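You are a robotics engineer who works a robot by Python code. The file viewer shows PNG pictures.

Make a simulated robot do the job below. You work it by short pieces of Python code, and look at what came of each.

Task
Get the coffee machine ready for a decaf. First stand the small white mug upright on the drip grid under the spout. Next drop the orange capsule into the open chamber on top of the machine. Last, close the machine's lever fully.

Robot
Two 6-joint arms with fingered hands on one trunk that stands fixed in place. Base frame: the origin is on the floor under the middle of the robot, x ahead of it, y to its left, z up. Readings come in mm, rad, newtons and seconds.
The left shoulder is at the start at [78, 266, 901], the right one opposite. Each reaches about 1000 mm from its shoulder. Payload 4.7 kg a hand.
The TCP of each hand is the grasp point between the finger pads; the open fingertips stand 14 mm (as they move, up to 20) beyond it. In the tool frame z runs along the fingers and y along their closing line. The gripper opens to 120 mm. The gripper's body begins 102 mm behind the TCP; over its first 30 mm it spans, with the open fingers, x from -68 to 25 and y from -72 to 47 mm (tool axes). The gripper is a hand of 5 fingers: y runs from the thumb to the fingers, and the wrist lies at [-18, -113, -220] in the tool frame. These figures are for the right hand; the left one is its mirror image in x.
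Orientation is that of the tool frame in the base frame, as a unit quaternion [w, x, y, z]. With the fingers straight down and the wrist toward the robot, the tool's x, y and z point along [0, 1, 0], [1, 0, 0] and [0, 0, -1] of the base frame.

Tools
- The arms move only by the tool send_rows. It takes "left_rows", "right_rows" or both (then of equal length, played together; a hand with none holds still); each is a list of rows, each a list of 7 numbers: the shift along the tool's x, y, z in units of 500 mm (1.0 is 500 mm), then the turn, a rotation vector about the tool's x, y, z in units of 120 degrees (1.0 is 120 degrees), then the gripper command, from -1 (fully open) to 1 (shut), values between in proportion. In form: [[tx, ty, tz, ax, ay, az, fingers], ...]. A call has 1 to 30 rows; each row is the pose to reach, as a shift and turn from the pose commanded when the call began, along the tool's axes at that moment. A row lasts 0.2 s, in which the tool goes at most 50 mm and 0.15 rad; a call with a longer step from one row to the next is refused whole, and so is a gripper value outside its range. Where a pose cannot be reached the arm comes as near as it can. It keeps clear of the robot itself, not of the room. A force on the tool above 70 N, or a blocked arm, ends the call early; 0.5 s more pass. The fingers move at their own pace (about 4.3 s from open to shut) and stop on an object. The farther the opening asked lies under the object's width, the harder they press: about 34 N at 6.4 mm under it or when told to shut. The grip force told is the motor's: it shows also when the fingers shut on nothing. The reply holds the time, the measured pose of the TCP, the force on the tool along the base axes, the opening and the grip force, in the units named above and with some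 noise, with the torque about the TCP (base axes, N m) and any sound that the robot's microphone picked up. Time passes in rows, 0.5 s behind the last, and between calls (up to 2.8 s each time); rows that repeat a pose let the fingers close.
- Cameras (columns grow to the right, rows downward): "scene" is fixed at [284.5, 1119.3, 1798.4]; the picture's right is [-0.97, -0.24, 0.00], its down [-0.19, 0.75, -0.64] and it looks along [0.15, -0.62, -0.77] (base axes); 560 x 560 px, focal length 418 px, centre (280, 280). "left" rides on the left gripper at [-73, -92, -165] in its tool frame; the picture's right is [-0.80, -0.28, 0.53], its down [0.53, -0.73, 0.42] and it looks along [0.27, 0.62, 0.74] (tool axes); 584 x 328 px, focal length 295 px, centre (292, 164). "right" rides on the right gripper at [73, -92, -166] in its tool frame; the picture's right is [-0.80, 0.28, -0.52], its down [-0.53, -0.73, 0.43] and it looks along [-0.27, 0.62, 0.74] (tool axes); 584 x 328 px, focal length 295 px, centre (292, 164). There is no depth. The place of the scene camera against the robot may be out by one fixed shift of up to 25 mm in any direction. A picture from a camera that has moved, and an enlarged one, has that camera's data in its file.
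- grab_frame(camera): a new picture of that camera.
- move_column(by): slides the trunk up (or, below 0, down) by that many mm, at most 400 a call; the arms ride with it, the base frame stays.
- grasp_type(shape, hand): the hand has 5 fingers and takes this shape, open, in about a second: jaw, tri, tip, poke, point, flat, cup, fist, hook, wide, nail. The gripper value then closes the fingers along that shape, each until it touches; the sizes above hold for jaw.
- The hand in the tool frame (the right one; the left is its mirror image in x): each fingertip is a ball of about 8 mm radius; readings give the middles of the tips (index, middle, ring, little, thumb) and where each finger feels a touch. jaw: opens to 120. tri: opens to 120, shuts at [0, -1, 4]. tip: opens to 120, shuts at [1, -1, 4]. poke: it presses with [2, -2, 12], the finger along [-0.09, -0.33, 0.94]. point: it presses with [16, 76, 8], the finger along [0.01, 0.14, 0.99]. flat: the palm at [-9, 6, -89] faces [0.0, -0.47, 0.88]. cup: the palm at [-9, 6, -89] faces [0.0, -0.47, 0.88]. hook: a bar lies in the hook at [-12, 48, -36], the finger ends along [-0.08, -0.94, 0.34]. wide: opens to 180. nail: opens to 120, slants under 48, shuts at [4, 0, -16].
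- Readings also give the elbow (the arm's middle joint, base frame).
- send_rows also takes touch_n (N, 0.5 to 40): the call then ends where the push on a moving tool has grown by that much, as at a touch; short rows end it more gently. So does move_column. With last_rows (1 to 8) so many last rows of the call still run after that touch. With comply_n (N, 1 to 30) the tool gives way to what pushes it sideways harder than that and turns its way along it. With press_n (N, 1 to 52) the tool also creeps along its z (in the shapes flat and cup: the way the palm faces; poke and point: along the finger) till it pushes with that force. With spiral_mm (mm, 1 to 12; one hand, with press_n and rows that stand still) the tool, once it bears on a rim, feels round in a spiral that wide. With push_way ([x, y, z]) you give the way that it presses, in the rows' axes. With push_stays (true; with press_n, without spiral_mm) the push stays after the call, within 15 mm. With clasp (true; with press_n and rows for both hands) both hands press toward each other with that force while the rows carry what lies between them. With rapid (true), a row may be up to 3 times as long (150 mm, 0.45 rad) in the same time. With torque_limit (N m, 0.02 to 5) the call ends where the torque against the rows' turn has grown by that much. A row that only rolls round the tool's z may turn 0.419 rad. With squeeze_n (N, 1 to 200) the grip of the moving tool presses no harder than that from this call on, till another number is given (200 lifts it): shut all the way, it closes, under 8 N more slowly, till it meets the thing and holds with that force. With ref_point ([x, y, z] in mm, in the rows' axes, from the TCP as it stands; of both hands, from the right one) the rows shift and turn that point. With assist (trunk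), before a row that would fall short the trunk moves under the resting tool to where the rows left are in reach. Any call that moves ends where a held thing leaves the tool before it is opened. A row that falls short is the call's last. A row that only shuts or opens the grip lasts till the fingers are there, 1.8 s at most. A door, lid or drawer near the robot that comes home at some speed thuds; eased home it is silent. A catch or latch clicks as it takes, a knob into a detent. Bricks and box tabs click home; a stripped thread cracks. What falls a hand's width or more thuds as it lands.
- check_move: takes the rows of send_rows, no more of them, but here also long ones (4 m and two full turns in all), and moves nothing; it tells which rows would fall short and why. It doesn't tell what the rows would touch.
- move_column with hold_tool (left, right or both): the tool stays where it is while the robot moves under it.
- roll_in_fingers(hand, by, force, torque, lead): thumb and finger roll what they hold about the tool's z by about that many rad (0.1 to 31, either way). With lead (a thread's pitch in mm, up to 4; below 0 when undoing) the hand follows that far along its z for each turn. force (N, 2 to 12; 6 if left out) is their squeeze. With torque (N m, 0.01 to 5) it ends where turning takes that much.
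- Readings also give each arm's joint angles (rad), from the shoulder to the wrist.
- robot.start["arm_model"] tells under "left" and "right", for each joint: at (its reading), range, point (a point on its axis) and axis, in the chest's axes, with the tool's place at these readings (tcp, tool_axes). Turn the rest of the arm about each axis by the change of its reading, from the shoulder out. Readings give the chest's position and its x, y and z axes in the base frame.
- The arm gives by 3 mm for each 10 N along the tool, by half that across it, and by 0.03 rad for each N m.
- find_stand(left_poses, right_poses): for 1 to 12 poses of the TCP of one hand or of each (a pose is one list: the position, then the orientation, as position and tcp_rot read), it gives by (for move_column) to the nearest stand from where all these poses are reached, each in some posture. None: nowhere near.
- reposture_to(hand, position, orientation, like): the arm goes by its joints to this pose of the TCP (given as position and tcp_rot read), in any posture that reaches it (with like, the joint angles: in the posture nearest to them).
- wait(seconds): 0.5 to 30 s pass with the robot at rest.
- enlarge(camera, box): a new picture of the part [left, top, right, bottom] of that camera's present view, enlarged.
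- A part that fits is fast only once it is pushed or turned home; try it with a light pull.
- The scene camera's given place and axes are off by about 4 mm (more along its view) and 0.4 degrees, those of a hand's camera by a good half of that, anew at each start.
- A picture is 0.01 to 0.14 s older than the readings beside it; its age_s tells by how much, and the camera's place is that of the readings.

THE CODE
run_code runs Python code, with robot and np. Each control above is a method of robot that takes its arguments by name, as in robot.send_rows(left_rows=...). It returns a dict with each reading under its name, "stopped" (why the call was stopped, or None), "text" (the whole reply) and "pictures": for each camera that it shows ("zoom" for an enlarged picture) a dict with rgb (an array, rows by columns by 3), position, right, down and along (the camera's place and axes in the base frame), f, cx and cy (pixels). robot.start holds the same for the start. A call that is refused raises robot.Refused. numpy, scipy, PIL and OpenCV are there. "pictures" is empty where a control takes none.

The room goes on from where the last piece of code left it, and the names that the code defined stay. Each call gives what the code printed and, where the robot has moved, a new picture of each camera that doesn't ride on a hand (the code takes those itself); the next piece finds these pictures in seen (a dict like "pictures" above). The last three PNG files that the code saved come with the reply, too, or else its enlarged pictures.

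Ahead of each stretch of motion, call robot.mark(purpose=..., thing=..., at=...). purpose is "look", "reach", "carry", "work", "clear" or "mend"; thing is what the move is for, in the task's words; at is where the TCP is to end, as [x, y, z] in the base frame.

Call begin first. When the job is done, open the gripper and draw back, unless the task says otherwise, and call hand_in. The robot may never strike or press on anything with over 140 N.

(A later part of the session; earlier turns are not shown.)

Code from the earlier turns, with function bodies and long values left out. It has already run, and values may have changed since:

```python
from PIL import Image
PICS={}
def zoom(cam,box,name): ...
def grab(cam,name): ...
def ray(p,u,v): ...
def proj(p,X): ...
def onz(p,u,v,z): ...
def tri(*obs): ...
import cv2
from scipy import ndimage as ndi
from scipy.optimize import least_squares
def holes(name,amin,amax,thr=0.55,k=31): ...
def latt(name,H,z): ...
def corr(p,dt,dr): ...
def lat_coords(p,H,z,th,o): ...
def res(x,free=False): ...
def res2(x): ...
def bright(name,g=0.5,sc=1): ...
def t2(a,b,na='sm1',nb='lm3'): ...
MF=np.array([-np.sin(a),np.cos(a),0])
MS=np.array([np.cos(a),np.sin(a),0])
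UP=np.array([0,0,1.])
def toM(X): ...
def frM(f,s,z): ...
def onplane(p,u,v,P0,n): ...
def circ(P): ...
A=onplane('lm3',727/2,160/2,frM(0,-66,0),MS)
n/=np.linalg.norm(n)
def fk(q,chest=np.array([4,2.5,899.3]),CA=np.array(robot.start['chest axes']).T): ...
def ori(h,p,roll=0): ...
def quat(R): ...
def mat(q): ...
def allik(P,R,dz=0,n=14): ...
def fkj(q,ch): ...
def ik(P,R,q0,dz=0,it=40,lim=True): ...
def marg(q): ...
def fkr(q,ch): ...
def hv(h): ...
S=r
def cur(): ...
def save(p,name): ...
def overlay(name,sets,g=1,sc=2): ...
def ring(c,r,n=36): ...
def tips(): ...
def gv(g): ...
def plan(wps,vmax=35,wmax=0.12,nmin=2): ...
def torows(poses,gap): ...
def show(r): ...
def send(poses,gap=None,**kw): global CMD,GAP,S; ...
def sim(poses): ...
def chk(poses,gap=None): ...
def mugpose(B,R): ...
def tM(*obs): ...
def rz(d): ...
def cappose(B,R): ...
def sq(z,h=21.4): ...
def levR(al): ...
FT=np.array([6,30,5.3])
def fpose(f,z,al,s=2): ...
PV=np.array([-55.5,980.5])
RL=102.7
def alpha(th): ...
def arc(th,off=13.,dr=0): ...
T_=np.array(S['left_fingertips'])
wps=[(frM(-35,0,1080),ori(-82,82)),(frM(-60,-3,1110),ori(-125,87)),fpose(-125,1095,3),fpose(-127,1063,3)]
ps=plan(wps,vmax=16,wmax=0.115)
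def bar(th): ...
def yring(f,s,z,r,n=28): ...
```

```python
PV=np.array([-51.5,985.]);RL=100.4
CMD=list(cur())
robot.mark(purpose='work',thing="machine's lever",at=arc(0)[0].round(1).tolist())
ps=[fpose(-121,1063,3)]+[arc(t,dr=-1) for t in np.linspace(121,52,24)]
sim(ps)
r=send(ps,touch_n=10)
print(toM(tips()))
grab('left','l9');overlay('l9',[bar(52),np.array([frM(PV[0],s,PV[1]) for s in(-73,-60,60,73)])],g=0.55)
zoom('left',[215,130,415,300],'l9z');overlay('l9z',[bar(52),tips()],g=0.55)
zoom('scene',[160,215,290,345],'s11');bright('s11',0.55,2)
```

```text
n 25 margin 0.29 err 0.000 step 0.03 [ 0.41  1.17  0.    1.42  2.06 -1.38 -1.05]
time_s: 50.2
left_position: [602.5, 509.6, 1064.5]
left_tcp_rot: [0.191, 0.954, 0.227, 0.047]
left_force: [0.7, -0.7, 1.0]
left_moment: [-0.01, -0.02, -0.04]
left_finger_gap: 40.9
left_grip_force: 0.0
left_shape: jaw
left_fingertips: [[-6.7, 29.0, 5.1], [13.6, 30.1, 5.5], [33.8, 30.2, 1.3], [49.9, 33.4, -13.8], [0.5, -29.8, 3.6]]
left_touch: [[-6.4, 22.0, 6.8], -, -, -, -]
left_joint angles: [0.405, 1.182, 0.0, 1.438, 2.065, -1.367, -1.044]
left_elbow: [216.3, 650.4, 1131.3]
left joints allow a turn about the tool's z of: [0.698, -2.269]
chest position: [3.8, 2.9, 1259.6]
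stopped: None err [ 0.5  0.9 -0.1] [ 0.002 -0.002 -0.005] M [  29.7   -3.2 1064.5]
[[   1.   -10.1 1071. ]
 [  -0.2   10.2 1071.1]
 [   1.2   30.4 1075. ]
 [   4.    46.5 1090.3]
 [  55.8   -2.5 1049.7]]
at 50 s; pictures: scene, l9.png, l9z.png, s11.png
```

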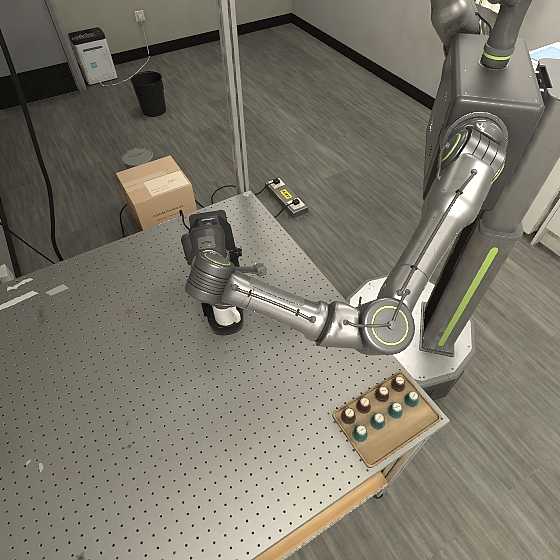

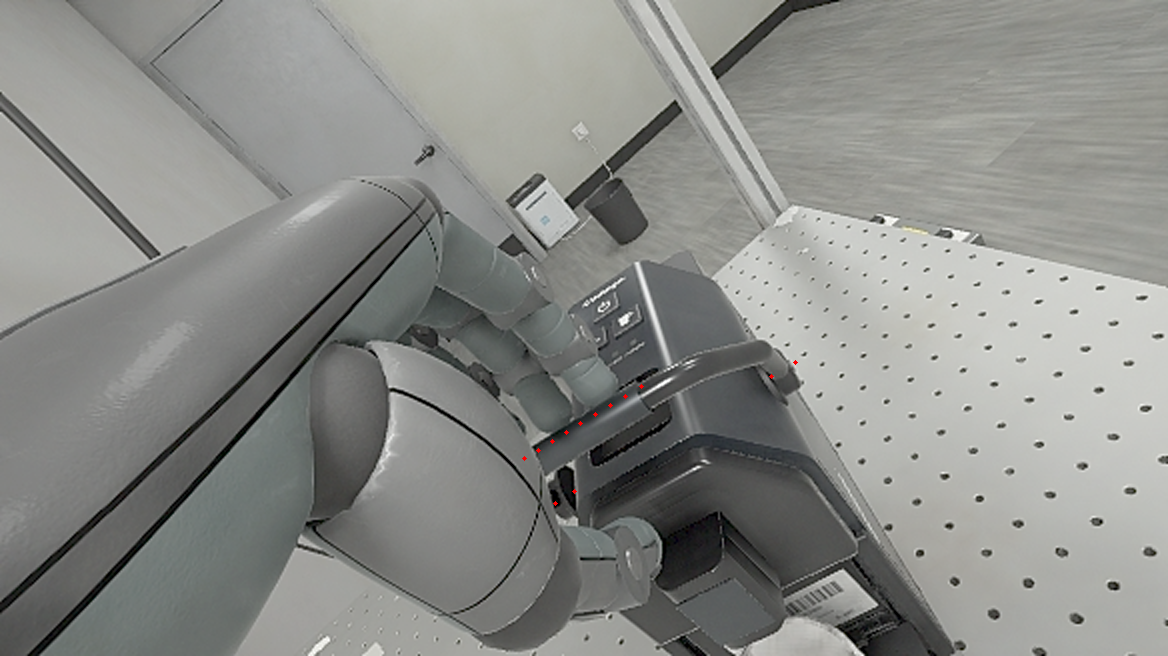

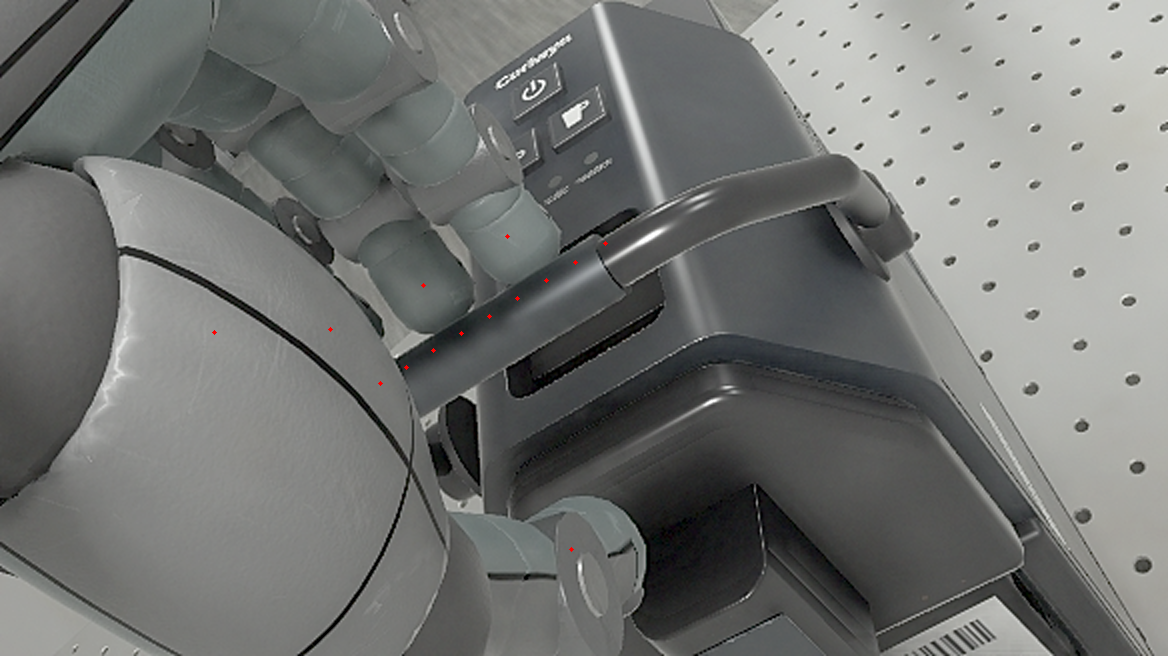

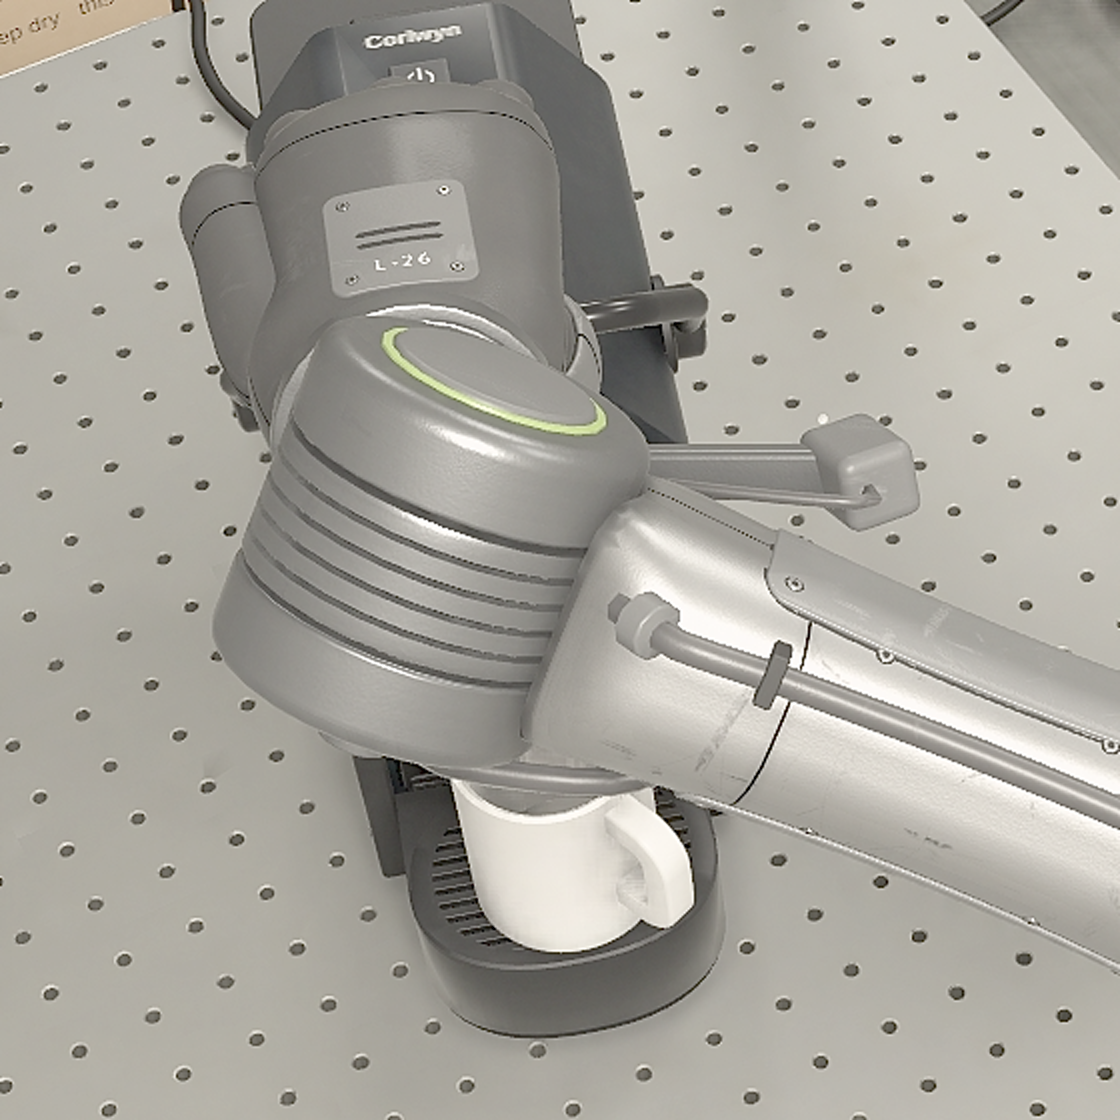

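```python
def pol(m): d=np.array([m[0],m[2]])-PV;return round(float(np.hypot(*d)),1),round(float(np.degrees(np.arctan2(d[1],d[0]))),1)
for s_ in (-25.5,-26.5,-27.5):
    m=toM(onplane('l9z',613/2,262/2,frM(0,s_,0),MS));print(m,pol(m))
print('spout TR',proj('l9z',frM(12.7,-18.7,994.2))*2,'seen 755,486; led',proj('l9z',frM(-84.5,-12,1024.2))*2,'seen 590,158')
m=tM(('l9z',843,178),('s11',692,299));print('knee',m,pol(m[0]))
o,d=ray('l9z',613/2,262/2);ti=toM(tips())[0]
for t in range(185,215,4):
    m=toM(o+t*d);print(m,pol(m),round(float(np.hypot(m[0]-ti[0],m[2]-ti[2])),1))
```

```text
[  11.1  -25.5 1060.4] (98.0, 50.3)
[  14.2  -26.5 1062.7] (101.8, 49.8)
[  17.4  -27.5 1065. ] (105.6, 49.3)
spout TR [762.681 479.551] seen 755,486; led [594.479 154.683] seen 590,158
knee (array([ -23.6,  -66.5, 1023. ]), [0.9, 0.9]) (47.1, 53.7)
[  31.2  -31.8 1075.1] (122.3, 47.5) 30.5
[  28.   -30.8 1072.8] (118.4, 47.8) 27.1
[  24.9  -29.8 1070.5] (114.7, 48.2) 23.9
[  21.8  -28.9 1068.2] (110.9, 48.6) 21.0
[  18.6  -27.9 1065.9] (107.0, 49.1) 18.3
[  15.5  -26.9 1063.6] (103.3, 49.6) 16.3
[  12.4  -25.9 1061.3] (99.5, 50.1) 15.0
[   9.2  -24.9 1059.1] (95.8, 50.7) 14.5
at 50 s; pictures: none, as the robot has not moved
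```

```python
ps=[arc(t,dr=0.3) for t in np.linspace(49,0,20)]
r=send(ps,touch_n=14)
print(toM(tips()),pol(toM(tips())[0]))
grab('left','l10');bright('l10',0.55,2)
zoom('left',[215,130,415,300],'l10z');overlay('l10z',[tips()],g=0.55)
zoom('scene',[160,215,290,345],'s12');bright('s12',0.55,2)
```

```text
time_s: 54.2
left_position: [584.0, 545.9, 1013.1]
left_tcp_rot: [0.296, 0.927, 0.22, 0.072]
left_force: [0.2, -0.5, 4.6]
left_moment: [-0.09, -0.05, -0.07]
left_finger_gap: 41.4
left_grip_force: 0.1
left_shape: jaw
left_fingertips: [[-7.3, 26.9, 4.8], [12.4, 28.9, 4.5], [32.3, 29.8, 0.7], [49.9, 33.4, -13.8], [0.5, -29.8, 3.6]]
left_touch: [[-6.8, 24.3, 11.2], [16.3, 27.3, 14.1], -, -, -]
left_joint angles: [0.278, 1.148, 0.0, 1.248, 2.328, -1.367, -1.377]
left_elbow: [185.9, 647.3, 1105.1]
left joints allow a turn about the tool's z of: [0.698, -2.793]
chest position: [3.4, 2.8, 1259.5]
stopped in row 17 (left hand): the force on the tool changed by as much as was asked; the commanded pose now lies on the row's line, as far along as the tool got
stopped: stopped in row 17 (left hand): the force on the tool changed by as much as was asked; the commanded pose now lies on the row's line, as far along as the tool got err [ 3.3 -4.6 29.4] [ 0.041  0.017 -0.006] M [  70.5   -3.1 1013.1]
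[[  45.8  -10.6 1024.8]
 [  44.2    9.1 1026.2]
 [  45.6   29.  1029.9]
 [  51.    46.5 1043.9]
 [  92.6   -2.4  992.9]] (105.1, 22.2)
at 54 s; pictures: scene, l10.png, l10z.png, s12.png
```

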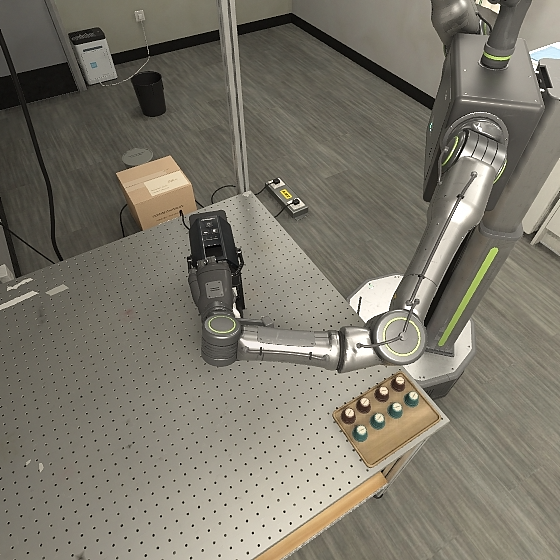

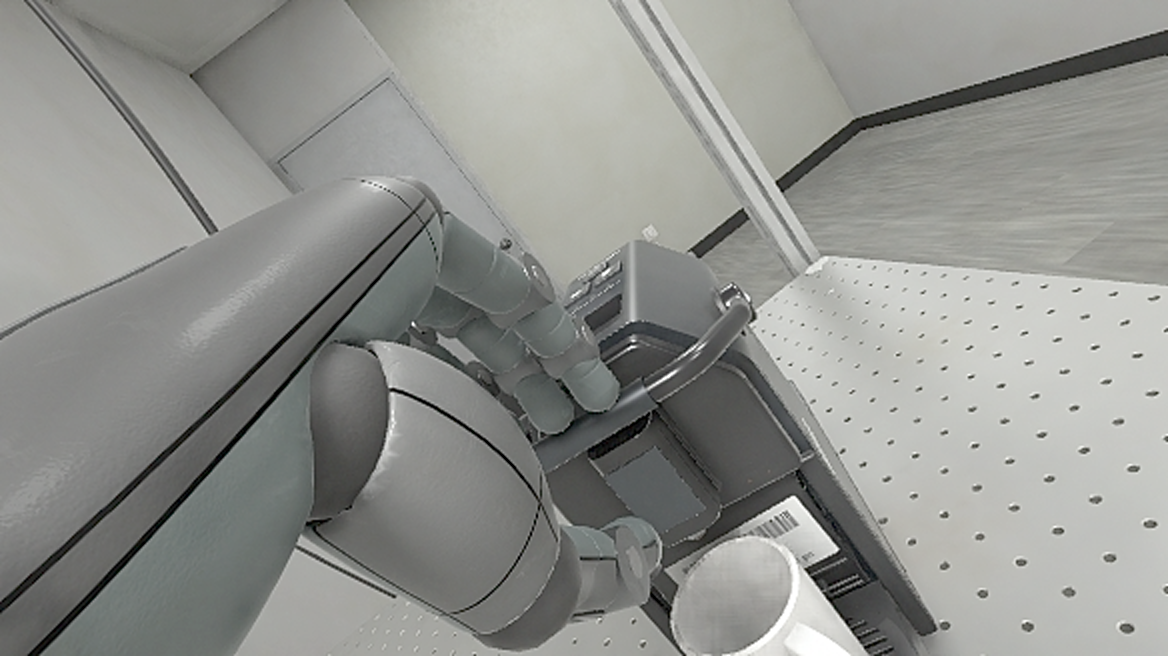

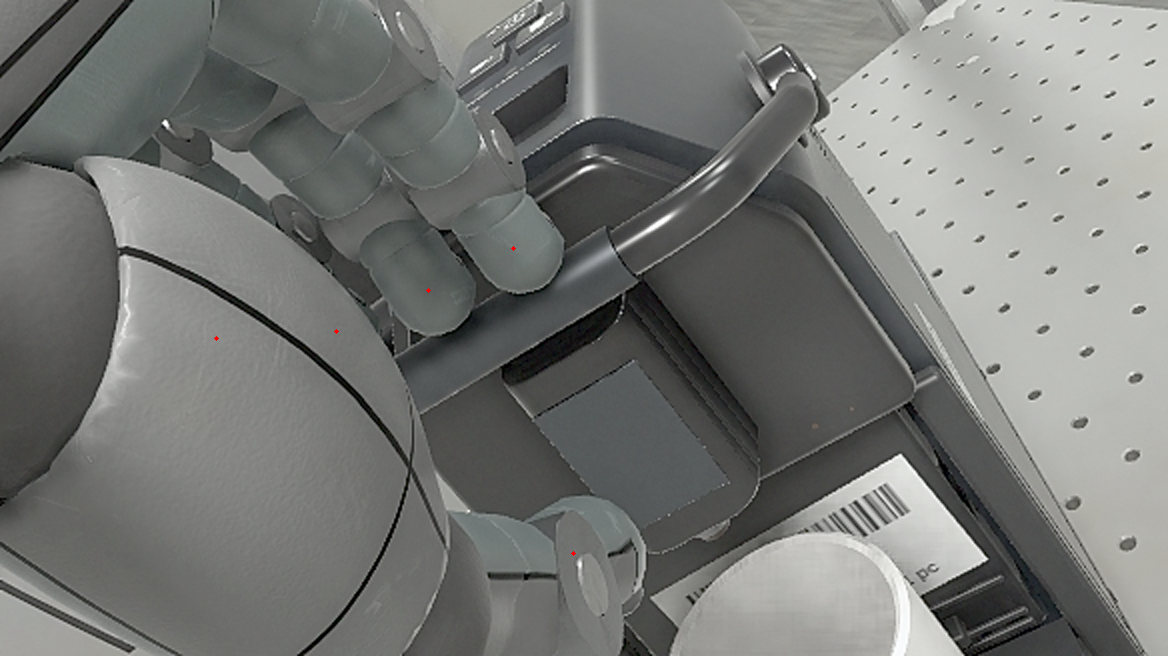

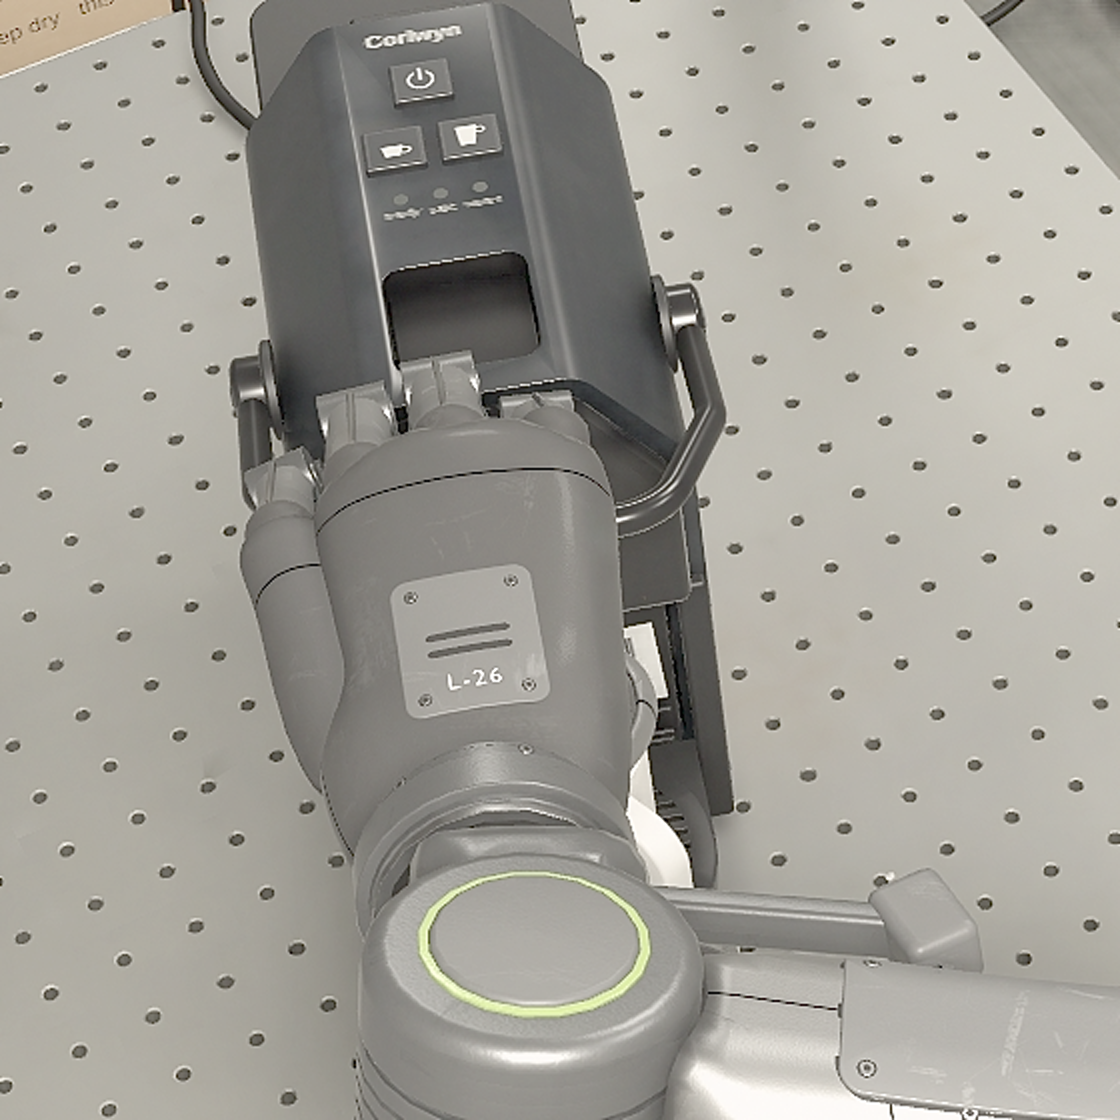

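```python
print('plate TR',proj('l10z',frM(36.8,-13.2,986.1))*2,'seen 635,361')
m=tM(('l10z',623,253),('s12',606,524));print('bar end',m,pol(m[0]))
m=tM(('l10z',803,92),('s12',712,412));print('knee',m,pol(m[0]))
for s_ in (-25.5,-26.5,-27.5):
    m=toM(onplane('l10z',623/2,253/2,frM(0,s_,0),MS));print(m,pol(m))
def bail(th):
    t=np.radians(th);o=[]
    for r_,s_ in [(0,66),(25,66),(50,66),(57,66),(100.4,26.5),(100.4,13),(100.4,0)]:
        c=PV+r_*np.array([np.cos(t),np.sin(t)]);o+=[frM(c[0],s_,c[1]),frM(c[0],-s_,c[1])]
    return np.array(o)
zoom('scene',[180,225,260,305],'s13');overlay('s13',[bail(15)],g=0.5)
zoom('left',[260,125,400,225],'l11');bright('l11',0.5,2)
```

```text
plate TR [638.834 362.558] seen 635,361
bar end (array([  48.4,  -28.7, 1013.9]), [1.1, 1.1]) (104.0, 16.1)
knee (array([   3.2,  -68.1, 1003.5]), [1.2, 1.2]) (57.7, 18.7)
[  40.2  -25.5 1009.8] (95.0, 15.1)
[  44.1  -26.5 1011.5] (99.2, 15.5)
[  47.9  -27.5 1013.1] (103.3, 15.8)
at 54 s; pictures: s13.png, l11.png
```

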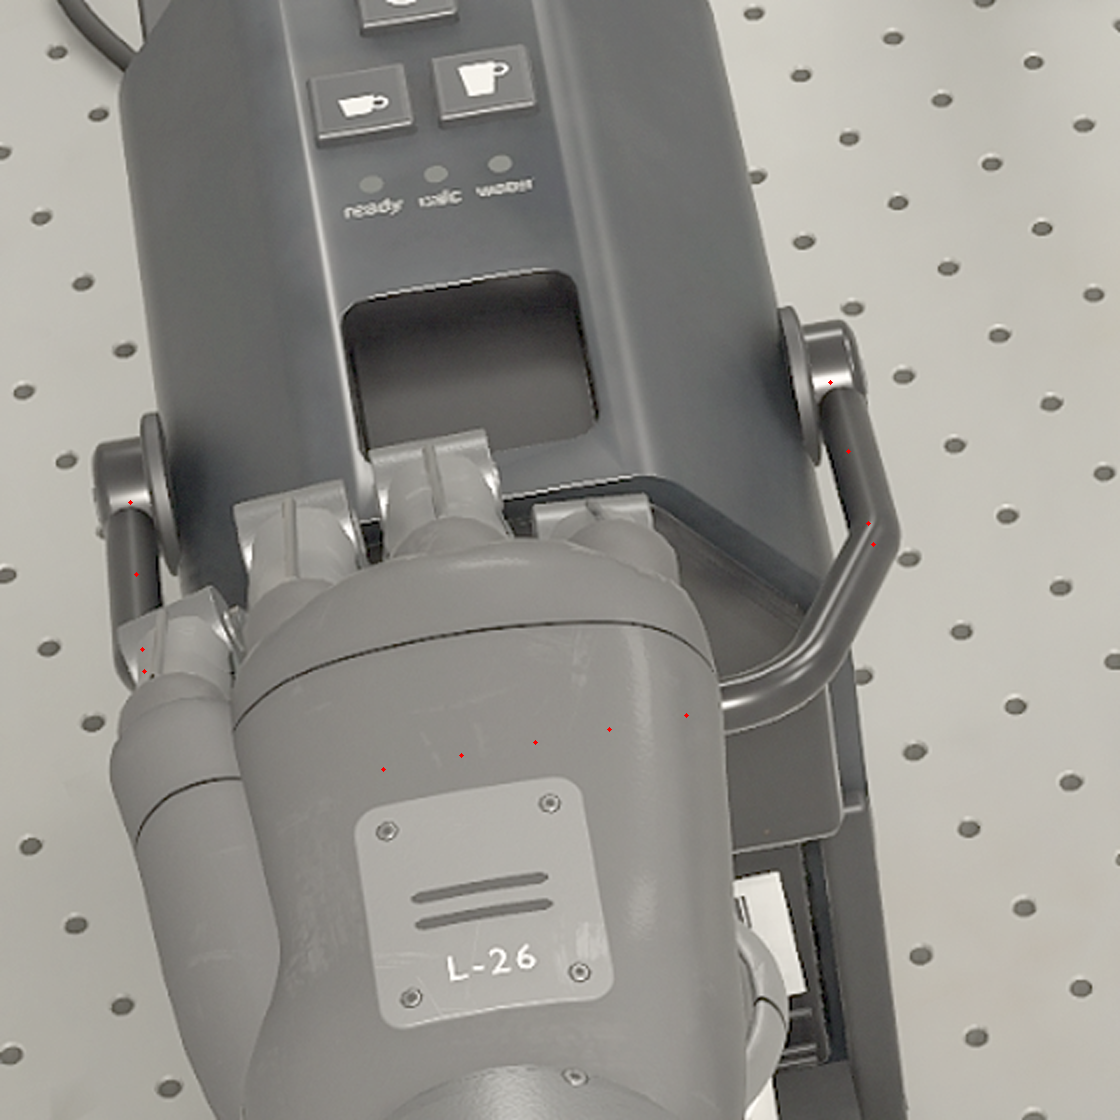

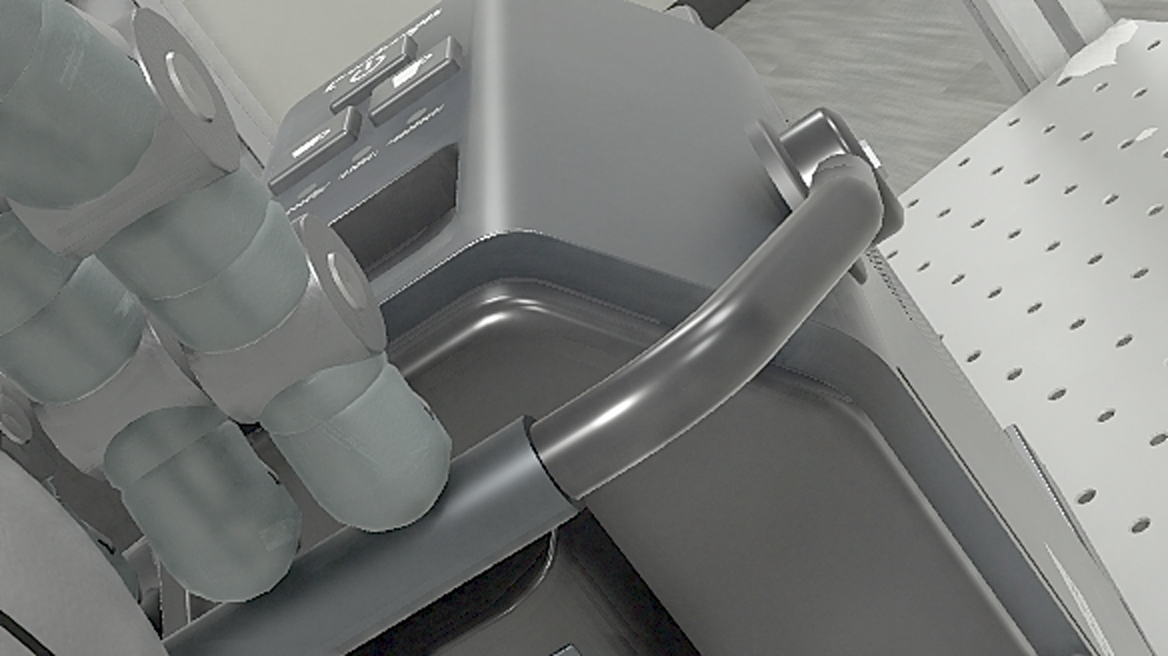

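```python
CMD=list(cur());print(pol(toM(CMD[0]+CMD[1]@FT)))
ps=[arc(t,dr=d) for t,d in zip(np.linspace(14,-4,12),np.r_[1,0,-1,[-1.5]*9])]
r=send(ps,touch_n=28)
print(toM(tips()),pol(toM(tips())[0]))
grab('left','l12');bright('l12',0.55,2)
zoom('left',[215,130,415,300],'l12z');overlay('l12z',[bail(0)],g=0.55)
zoom('scene',[180,225,260,305],'s14');overlay('s14',[bail(0)],g=0.5)
```

```text
(103.0, 23.6)
time_s: 56.5
left_position: [584.3, 546.4, 1009.5]
left_tcp_rot: [0.324, 0.917, 0.215, 0.083]
left_force: [2.5, -7.6, 9.9]
left_moment: [-0.21, -0.19, -0.15]
left_finger_gap: 41.4
left_grip_force: 0.1
left_shape: jaw
left_fingertips: [[-7.0, 27.2, 5.3], [12.6, 30.2, 5.1], [33.6, 30.3, 1.6], [49.9, 33.4, -13.8], [0.5, -29.8, 3.6]]
left_touch: [[-6.8, 25.1, 9.9], [15.4, 27.5, 12.8], -, -, -]
left_joint angles: [0.269, 1.131, 0.0, 1.21, 2.388, -1.377, -1.438]
left_elbow: [185.3, 646.3, 1094.6]
left joints allow a turn about the tool's z of: [0.698, -1.047]
chest position: [2.2, 1.2, 1259.0]
stopped in row 9 (left hand): the force on the tool changed by as much as was asked; the commanded pose now lies on the row's line, as far along as the tool got
stopped: stopped in row 9 (left hand): the force on the tool changed by as much as was asked; the commanded pose now lies on the row's line, as far along as the tool got err [ 3.1 -3.1 32.7] [-0.011 -0.02  -0.008] M [  70.8   -2.6 1009.5]
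[[  46.4  -10.  1022.4]
 [  44.     9.5 1024.7]
 [  46.    30.5 1027.8]
 [  53.2   46.7 1041.9]
 [  91.6   -1.7  987.9]] (104.8, 20.9)
at 56 s; pictures: scene, l12.png, l12z.png, s14.png
```

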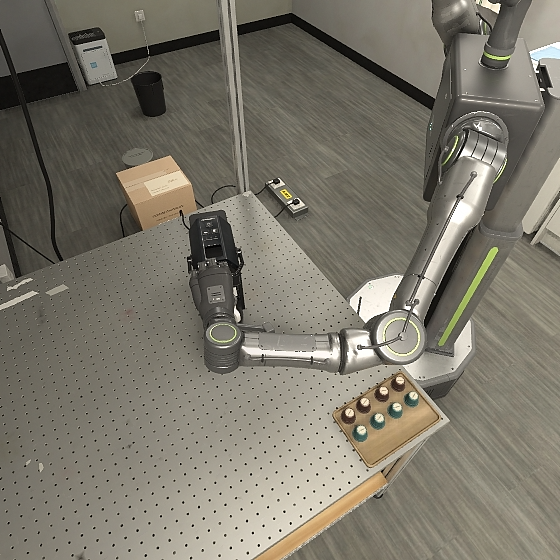

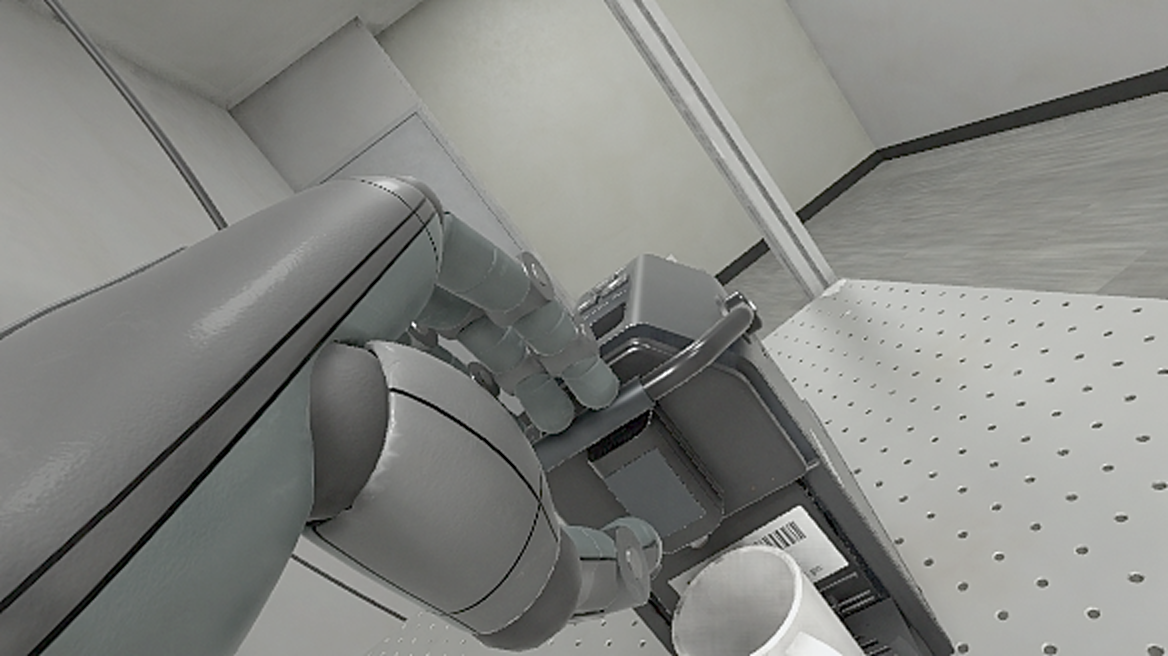

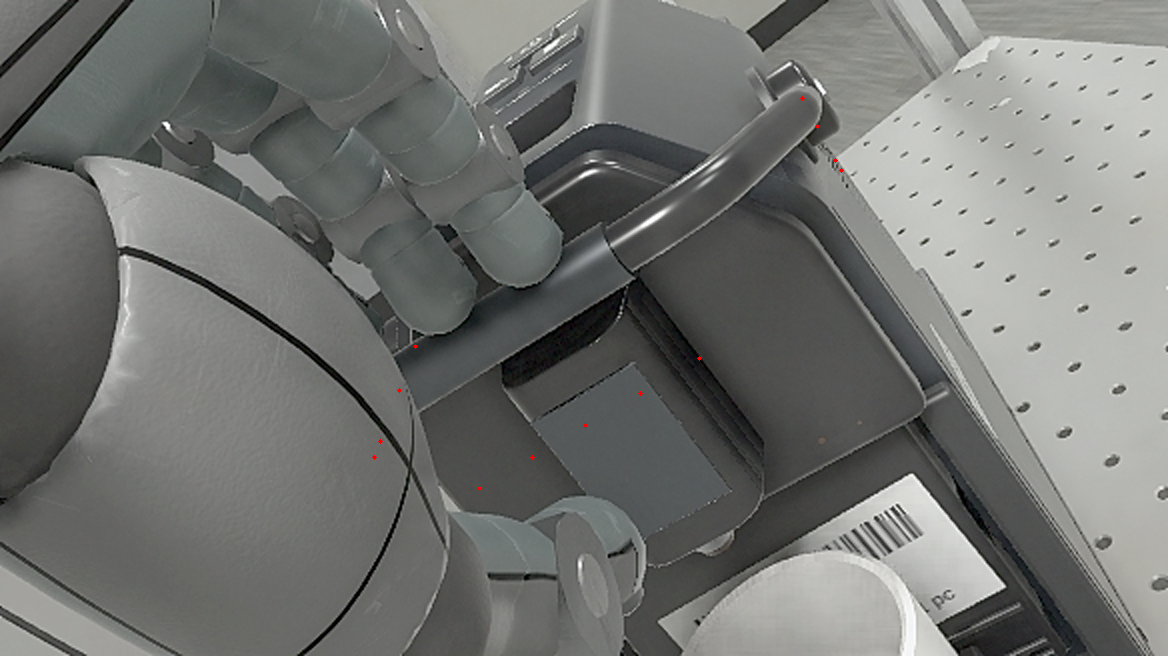

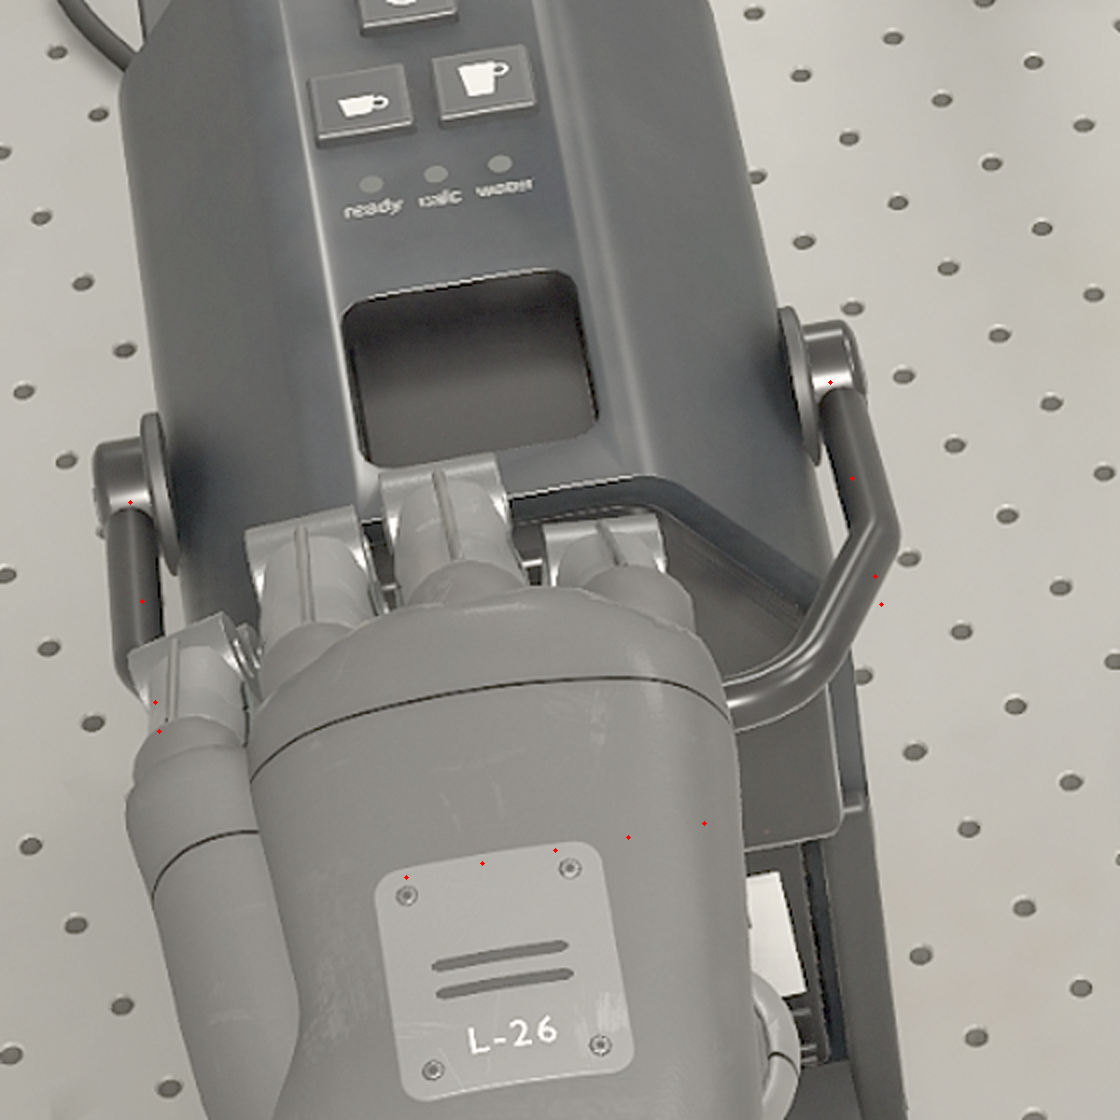

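```python
def gray(n): return cv2.cvtColor(PICS[n]['rgb'],cv2.COLOR_RGB2GRAY).astype(np.float32)
a,b=gray('s13'),gray('s14')
for nm,(x0,y0,x1,y1) in {'bail':(372,325,412,368),'buttons':(150,20,280,110),'hub':(385,150,440,230)}.items():
    A_=cv2.GaussianBlur(a,(0,0),1);B_=cv2.GaussianBlur(b,(0,0),1)
    def f(p): return (ndi.shift(A_,p[:2],order=1)[y0:y1,x0:x1]*p[2]-B_[y0:y1,x0:x1]).ravel()
    print(nm,least_squares(f,[0.1,0.1,1],diff_step=1e-2).x)
print('px per deg',proj('s13',bail(14))[9]-proj('s13',bail(15))[9])
def crop(n,box,out,sc=6,g=0.45):
    x0,y0,x1,y1=box;c=(255*(PICS[n]['rgb'][y0:y1,x0:x1]/255.)**g).astype(np.uint8)
    Image.fromarray(cv2.resize(c,None,fx=sc,fy=sc,interpolation=cv2.INTER_CUBIC)).save(out)
crop('l9z',(230,90,370,215),'c1.png');crop('s14',(155,120,320,250),'c2.png')
print(r['text'])
zoom('left',[345,130,400,180],'lhub2');bright('lhub2',0.5,2)
```

```text
bail [0.024 0.001 1.002]
buttons [ 0.007 -0.001  1.   ]
hub [ 0.007 -0.001  1.   ]
px per deg [0.67  4.032]
time_s: 56.5
left_position: [584.3, 546.4, 1009.5]
left_tcp_rot: [0.324, 0.917, 0.215, 0.083]
left_force: [2.5, -7.6, 9.9]
left_moment: [-0.21, -0.19, -0.15]
left_finger_gap: 41.4
left_grip_force: 0.1
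left_shape: jaw
left_fingertips: [[-7.0, 27.2, 5.3], [12.6, 30.2, 5.1], [33.6, 30.3, 1.6], [49.9, 33.4, -13.8], [0.5, -29.8, 3.6]]
left_touch: [[-6.8, 25.1, 9.9], [15.4, 27.5, 12.8], -, -, -]
left_joint angles: [0.269, 1.131, 0.0, 1.21, 2.388, -1.377, -1.438]
left_elbow: [185.3, 646.3, 1094.6]
right_position: [592.4, 4.5, 1676.5]
right_tcp_rot: [0.0, 0.707, 0.707, -0.001]
right_force: [-0.3, -0.6, 0.1]
right_moment: [0.0, -0.03, 0.0]
right_finger_gap: 119.7
right_grip_force: 0.0
right_shape: jaw
right_fingertips: [[6.8, 68.3, 4.4], [-13.5, 68.3, 4.1], [-32.6, 68.7, -0.2], [-51.0, 67.4, -21.9], [-0.6, -69.2, 3.0]]
right_joint angles: [2.522, 0.23, 0.0, 0.175, 0.283, -1.995, 0.372]
right_elbow: [304.1, -119.8, 1637.2]
left joints allow a turn about the tool's z of: [0.698, -1.047]
trunk travel left (down, up): [-737.0, 203.0]
chest position: [2.2, 1.2, 1259.0]
chest axes: [[1.0, -0.0007, -0.0027], [0.0007, 1.0, -0.0009], [0.0027, 0.0009, 1.0]]
stopped in row 9 (left hand): the force on the tool changed by as much as was asked; the commanded pose now lies on the row's line, as far along as the tool got
at 56 s; pictures: c1.png, c2.png, lhub2.png
```

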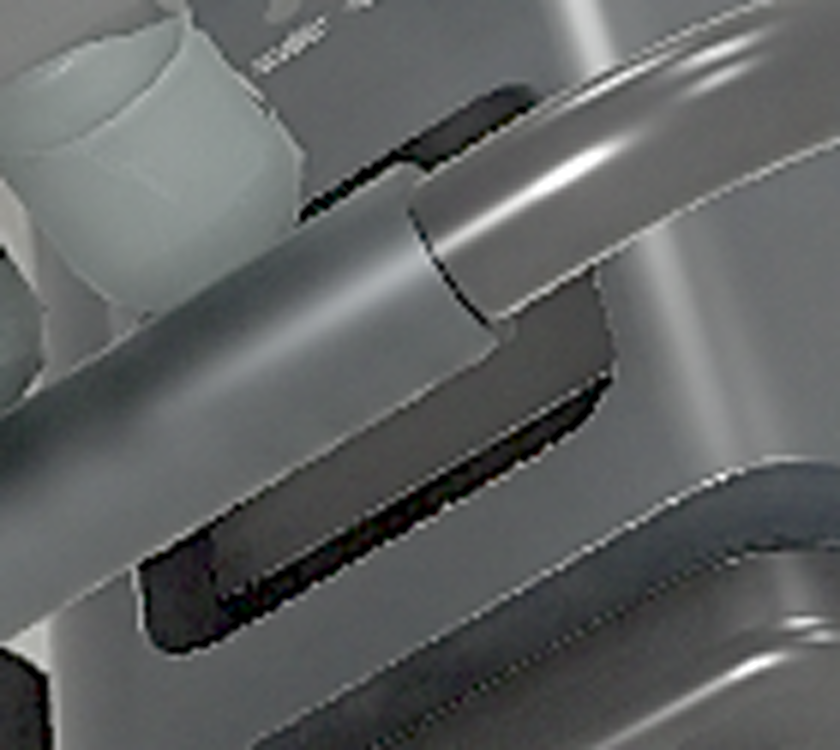

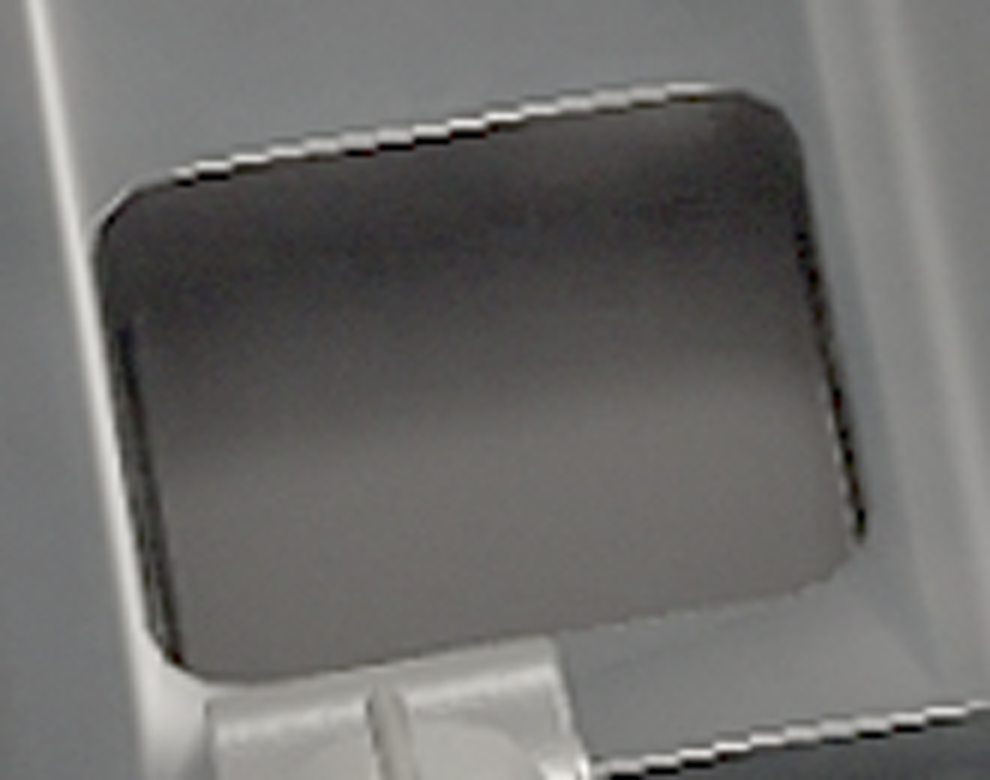

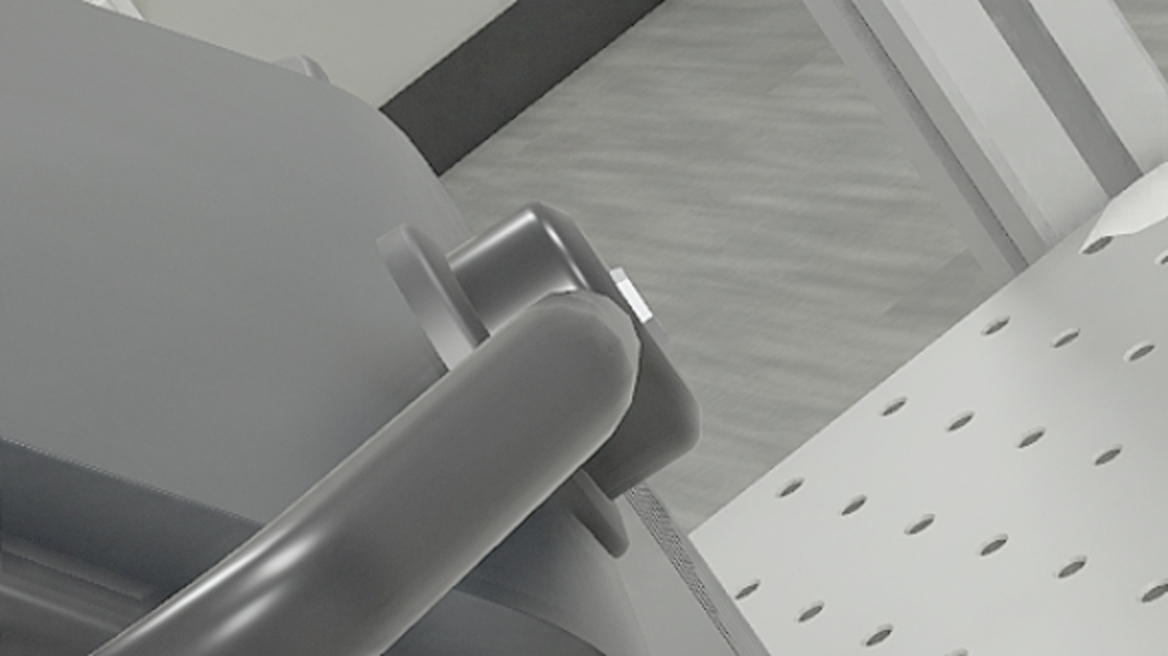

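```python
for uv in [(222,598),(420,488),(605,375)]:
    u,v=230+uv[0]/6+3,90+uv[1]/6-2.5
    o,d=ray('l9z',u,v)
    print(uv,[(toM(o+t*d).tolist(),pol(toM(o+t*d))) for t in np.arange(240,330,0.5) if abs(pol(toM(o+t*d))[0]-36)<0.25 or abs(pol(toM(o+t*d))[0]-39)<0.25])
print('opening corner',toM(onz('l9z',230+400/6+3,90+545/6-2.5,1024)))
# bail outline from the open picture, in the lever's own plane
t=np.radians(121.9);ax=MF*np.cos(t)+UP*np.sin(t);nn=np.cross(ax,MS)
for uv in [(833,372),(780,295),(735,228),(700,207),(660,204),(617,211)]:
    m=toM(onplane('sm1',uv[0]/2,uv[1]/2,frM(PV[0],0,PV[1]),nn));print(m,pol(m))
print('face',[toM(onplane('sm3',u/2,v/2,frM(10,0,0),MF)).tolist() for u,v in [(741,240),(600,150),(760,410)]])
zoom('scene',[195,236,228,269],'s15');a=PICS['s15']['rgb'].astype(float);Image.fromarray(cv2.resize(np.clip(a*3.2,0,255).astype(np.uint8),None,fx=2,fy=2)).save('s15.png')
zoom('left',[285,140,325,180],'l13');a=PICS['l13']['rgb'].astype(float);Image.fromarray(cv2.resize(np.clip(a*3.2,0,255).astype(np.uint8),None,fx=2,fy=2)).save('l13.png')
```

```text
(222, 598) [([-27.2, 18.9, 1015.6], (39.1, 51.5)), ([-29.7, 20.1, 1013.5], (35.9, 52.6))]
(420, 488) [([-26.8, 0.1, 1015.2], (39.0, 50.7)), ([-29.0, 0.9, 1013.4], (36.2, 51.6))]
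(605, 375) [([-26.9, -17.3, 1015.5], (39.2, 51.1)), ([-29.5, -16.6, 1013.3], (35.8, 52.1))]
opening corner [ -11.7   -1.5 1024. ]
[ -82.3  -66.9 1034.5] (58.3, 121.9)
[ -92.   -58.4 1050.1] (76.7, 121.9)
[-100.4  -51.2 1063.5] (92.5, 121.9)
[-103.3  -44.6 1068.3] (98.1, 121.9)
[-104.4  -36.4 1069.9] (100.0, 121.9)
[-104.4  -27.2 1069.9] (100.0, 121.9)
face [[10.0, -53.9, 986.6], [10.0, -27.5, 1022.2], [10.0, -53.4, 928.9]]
at 56 s; pictures: s15.png, l13.png
```

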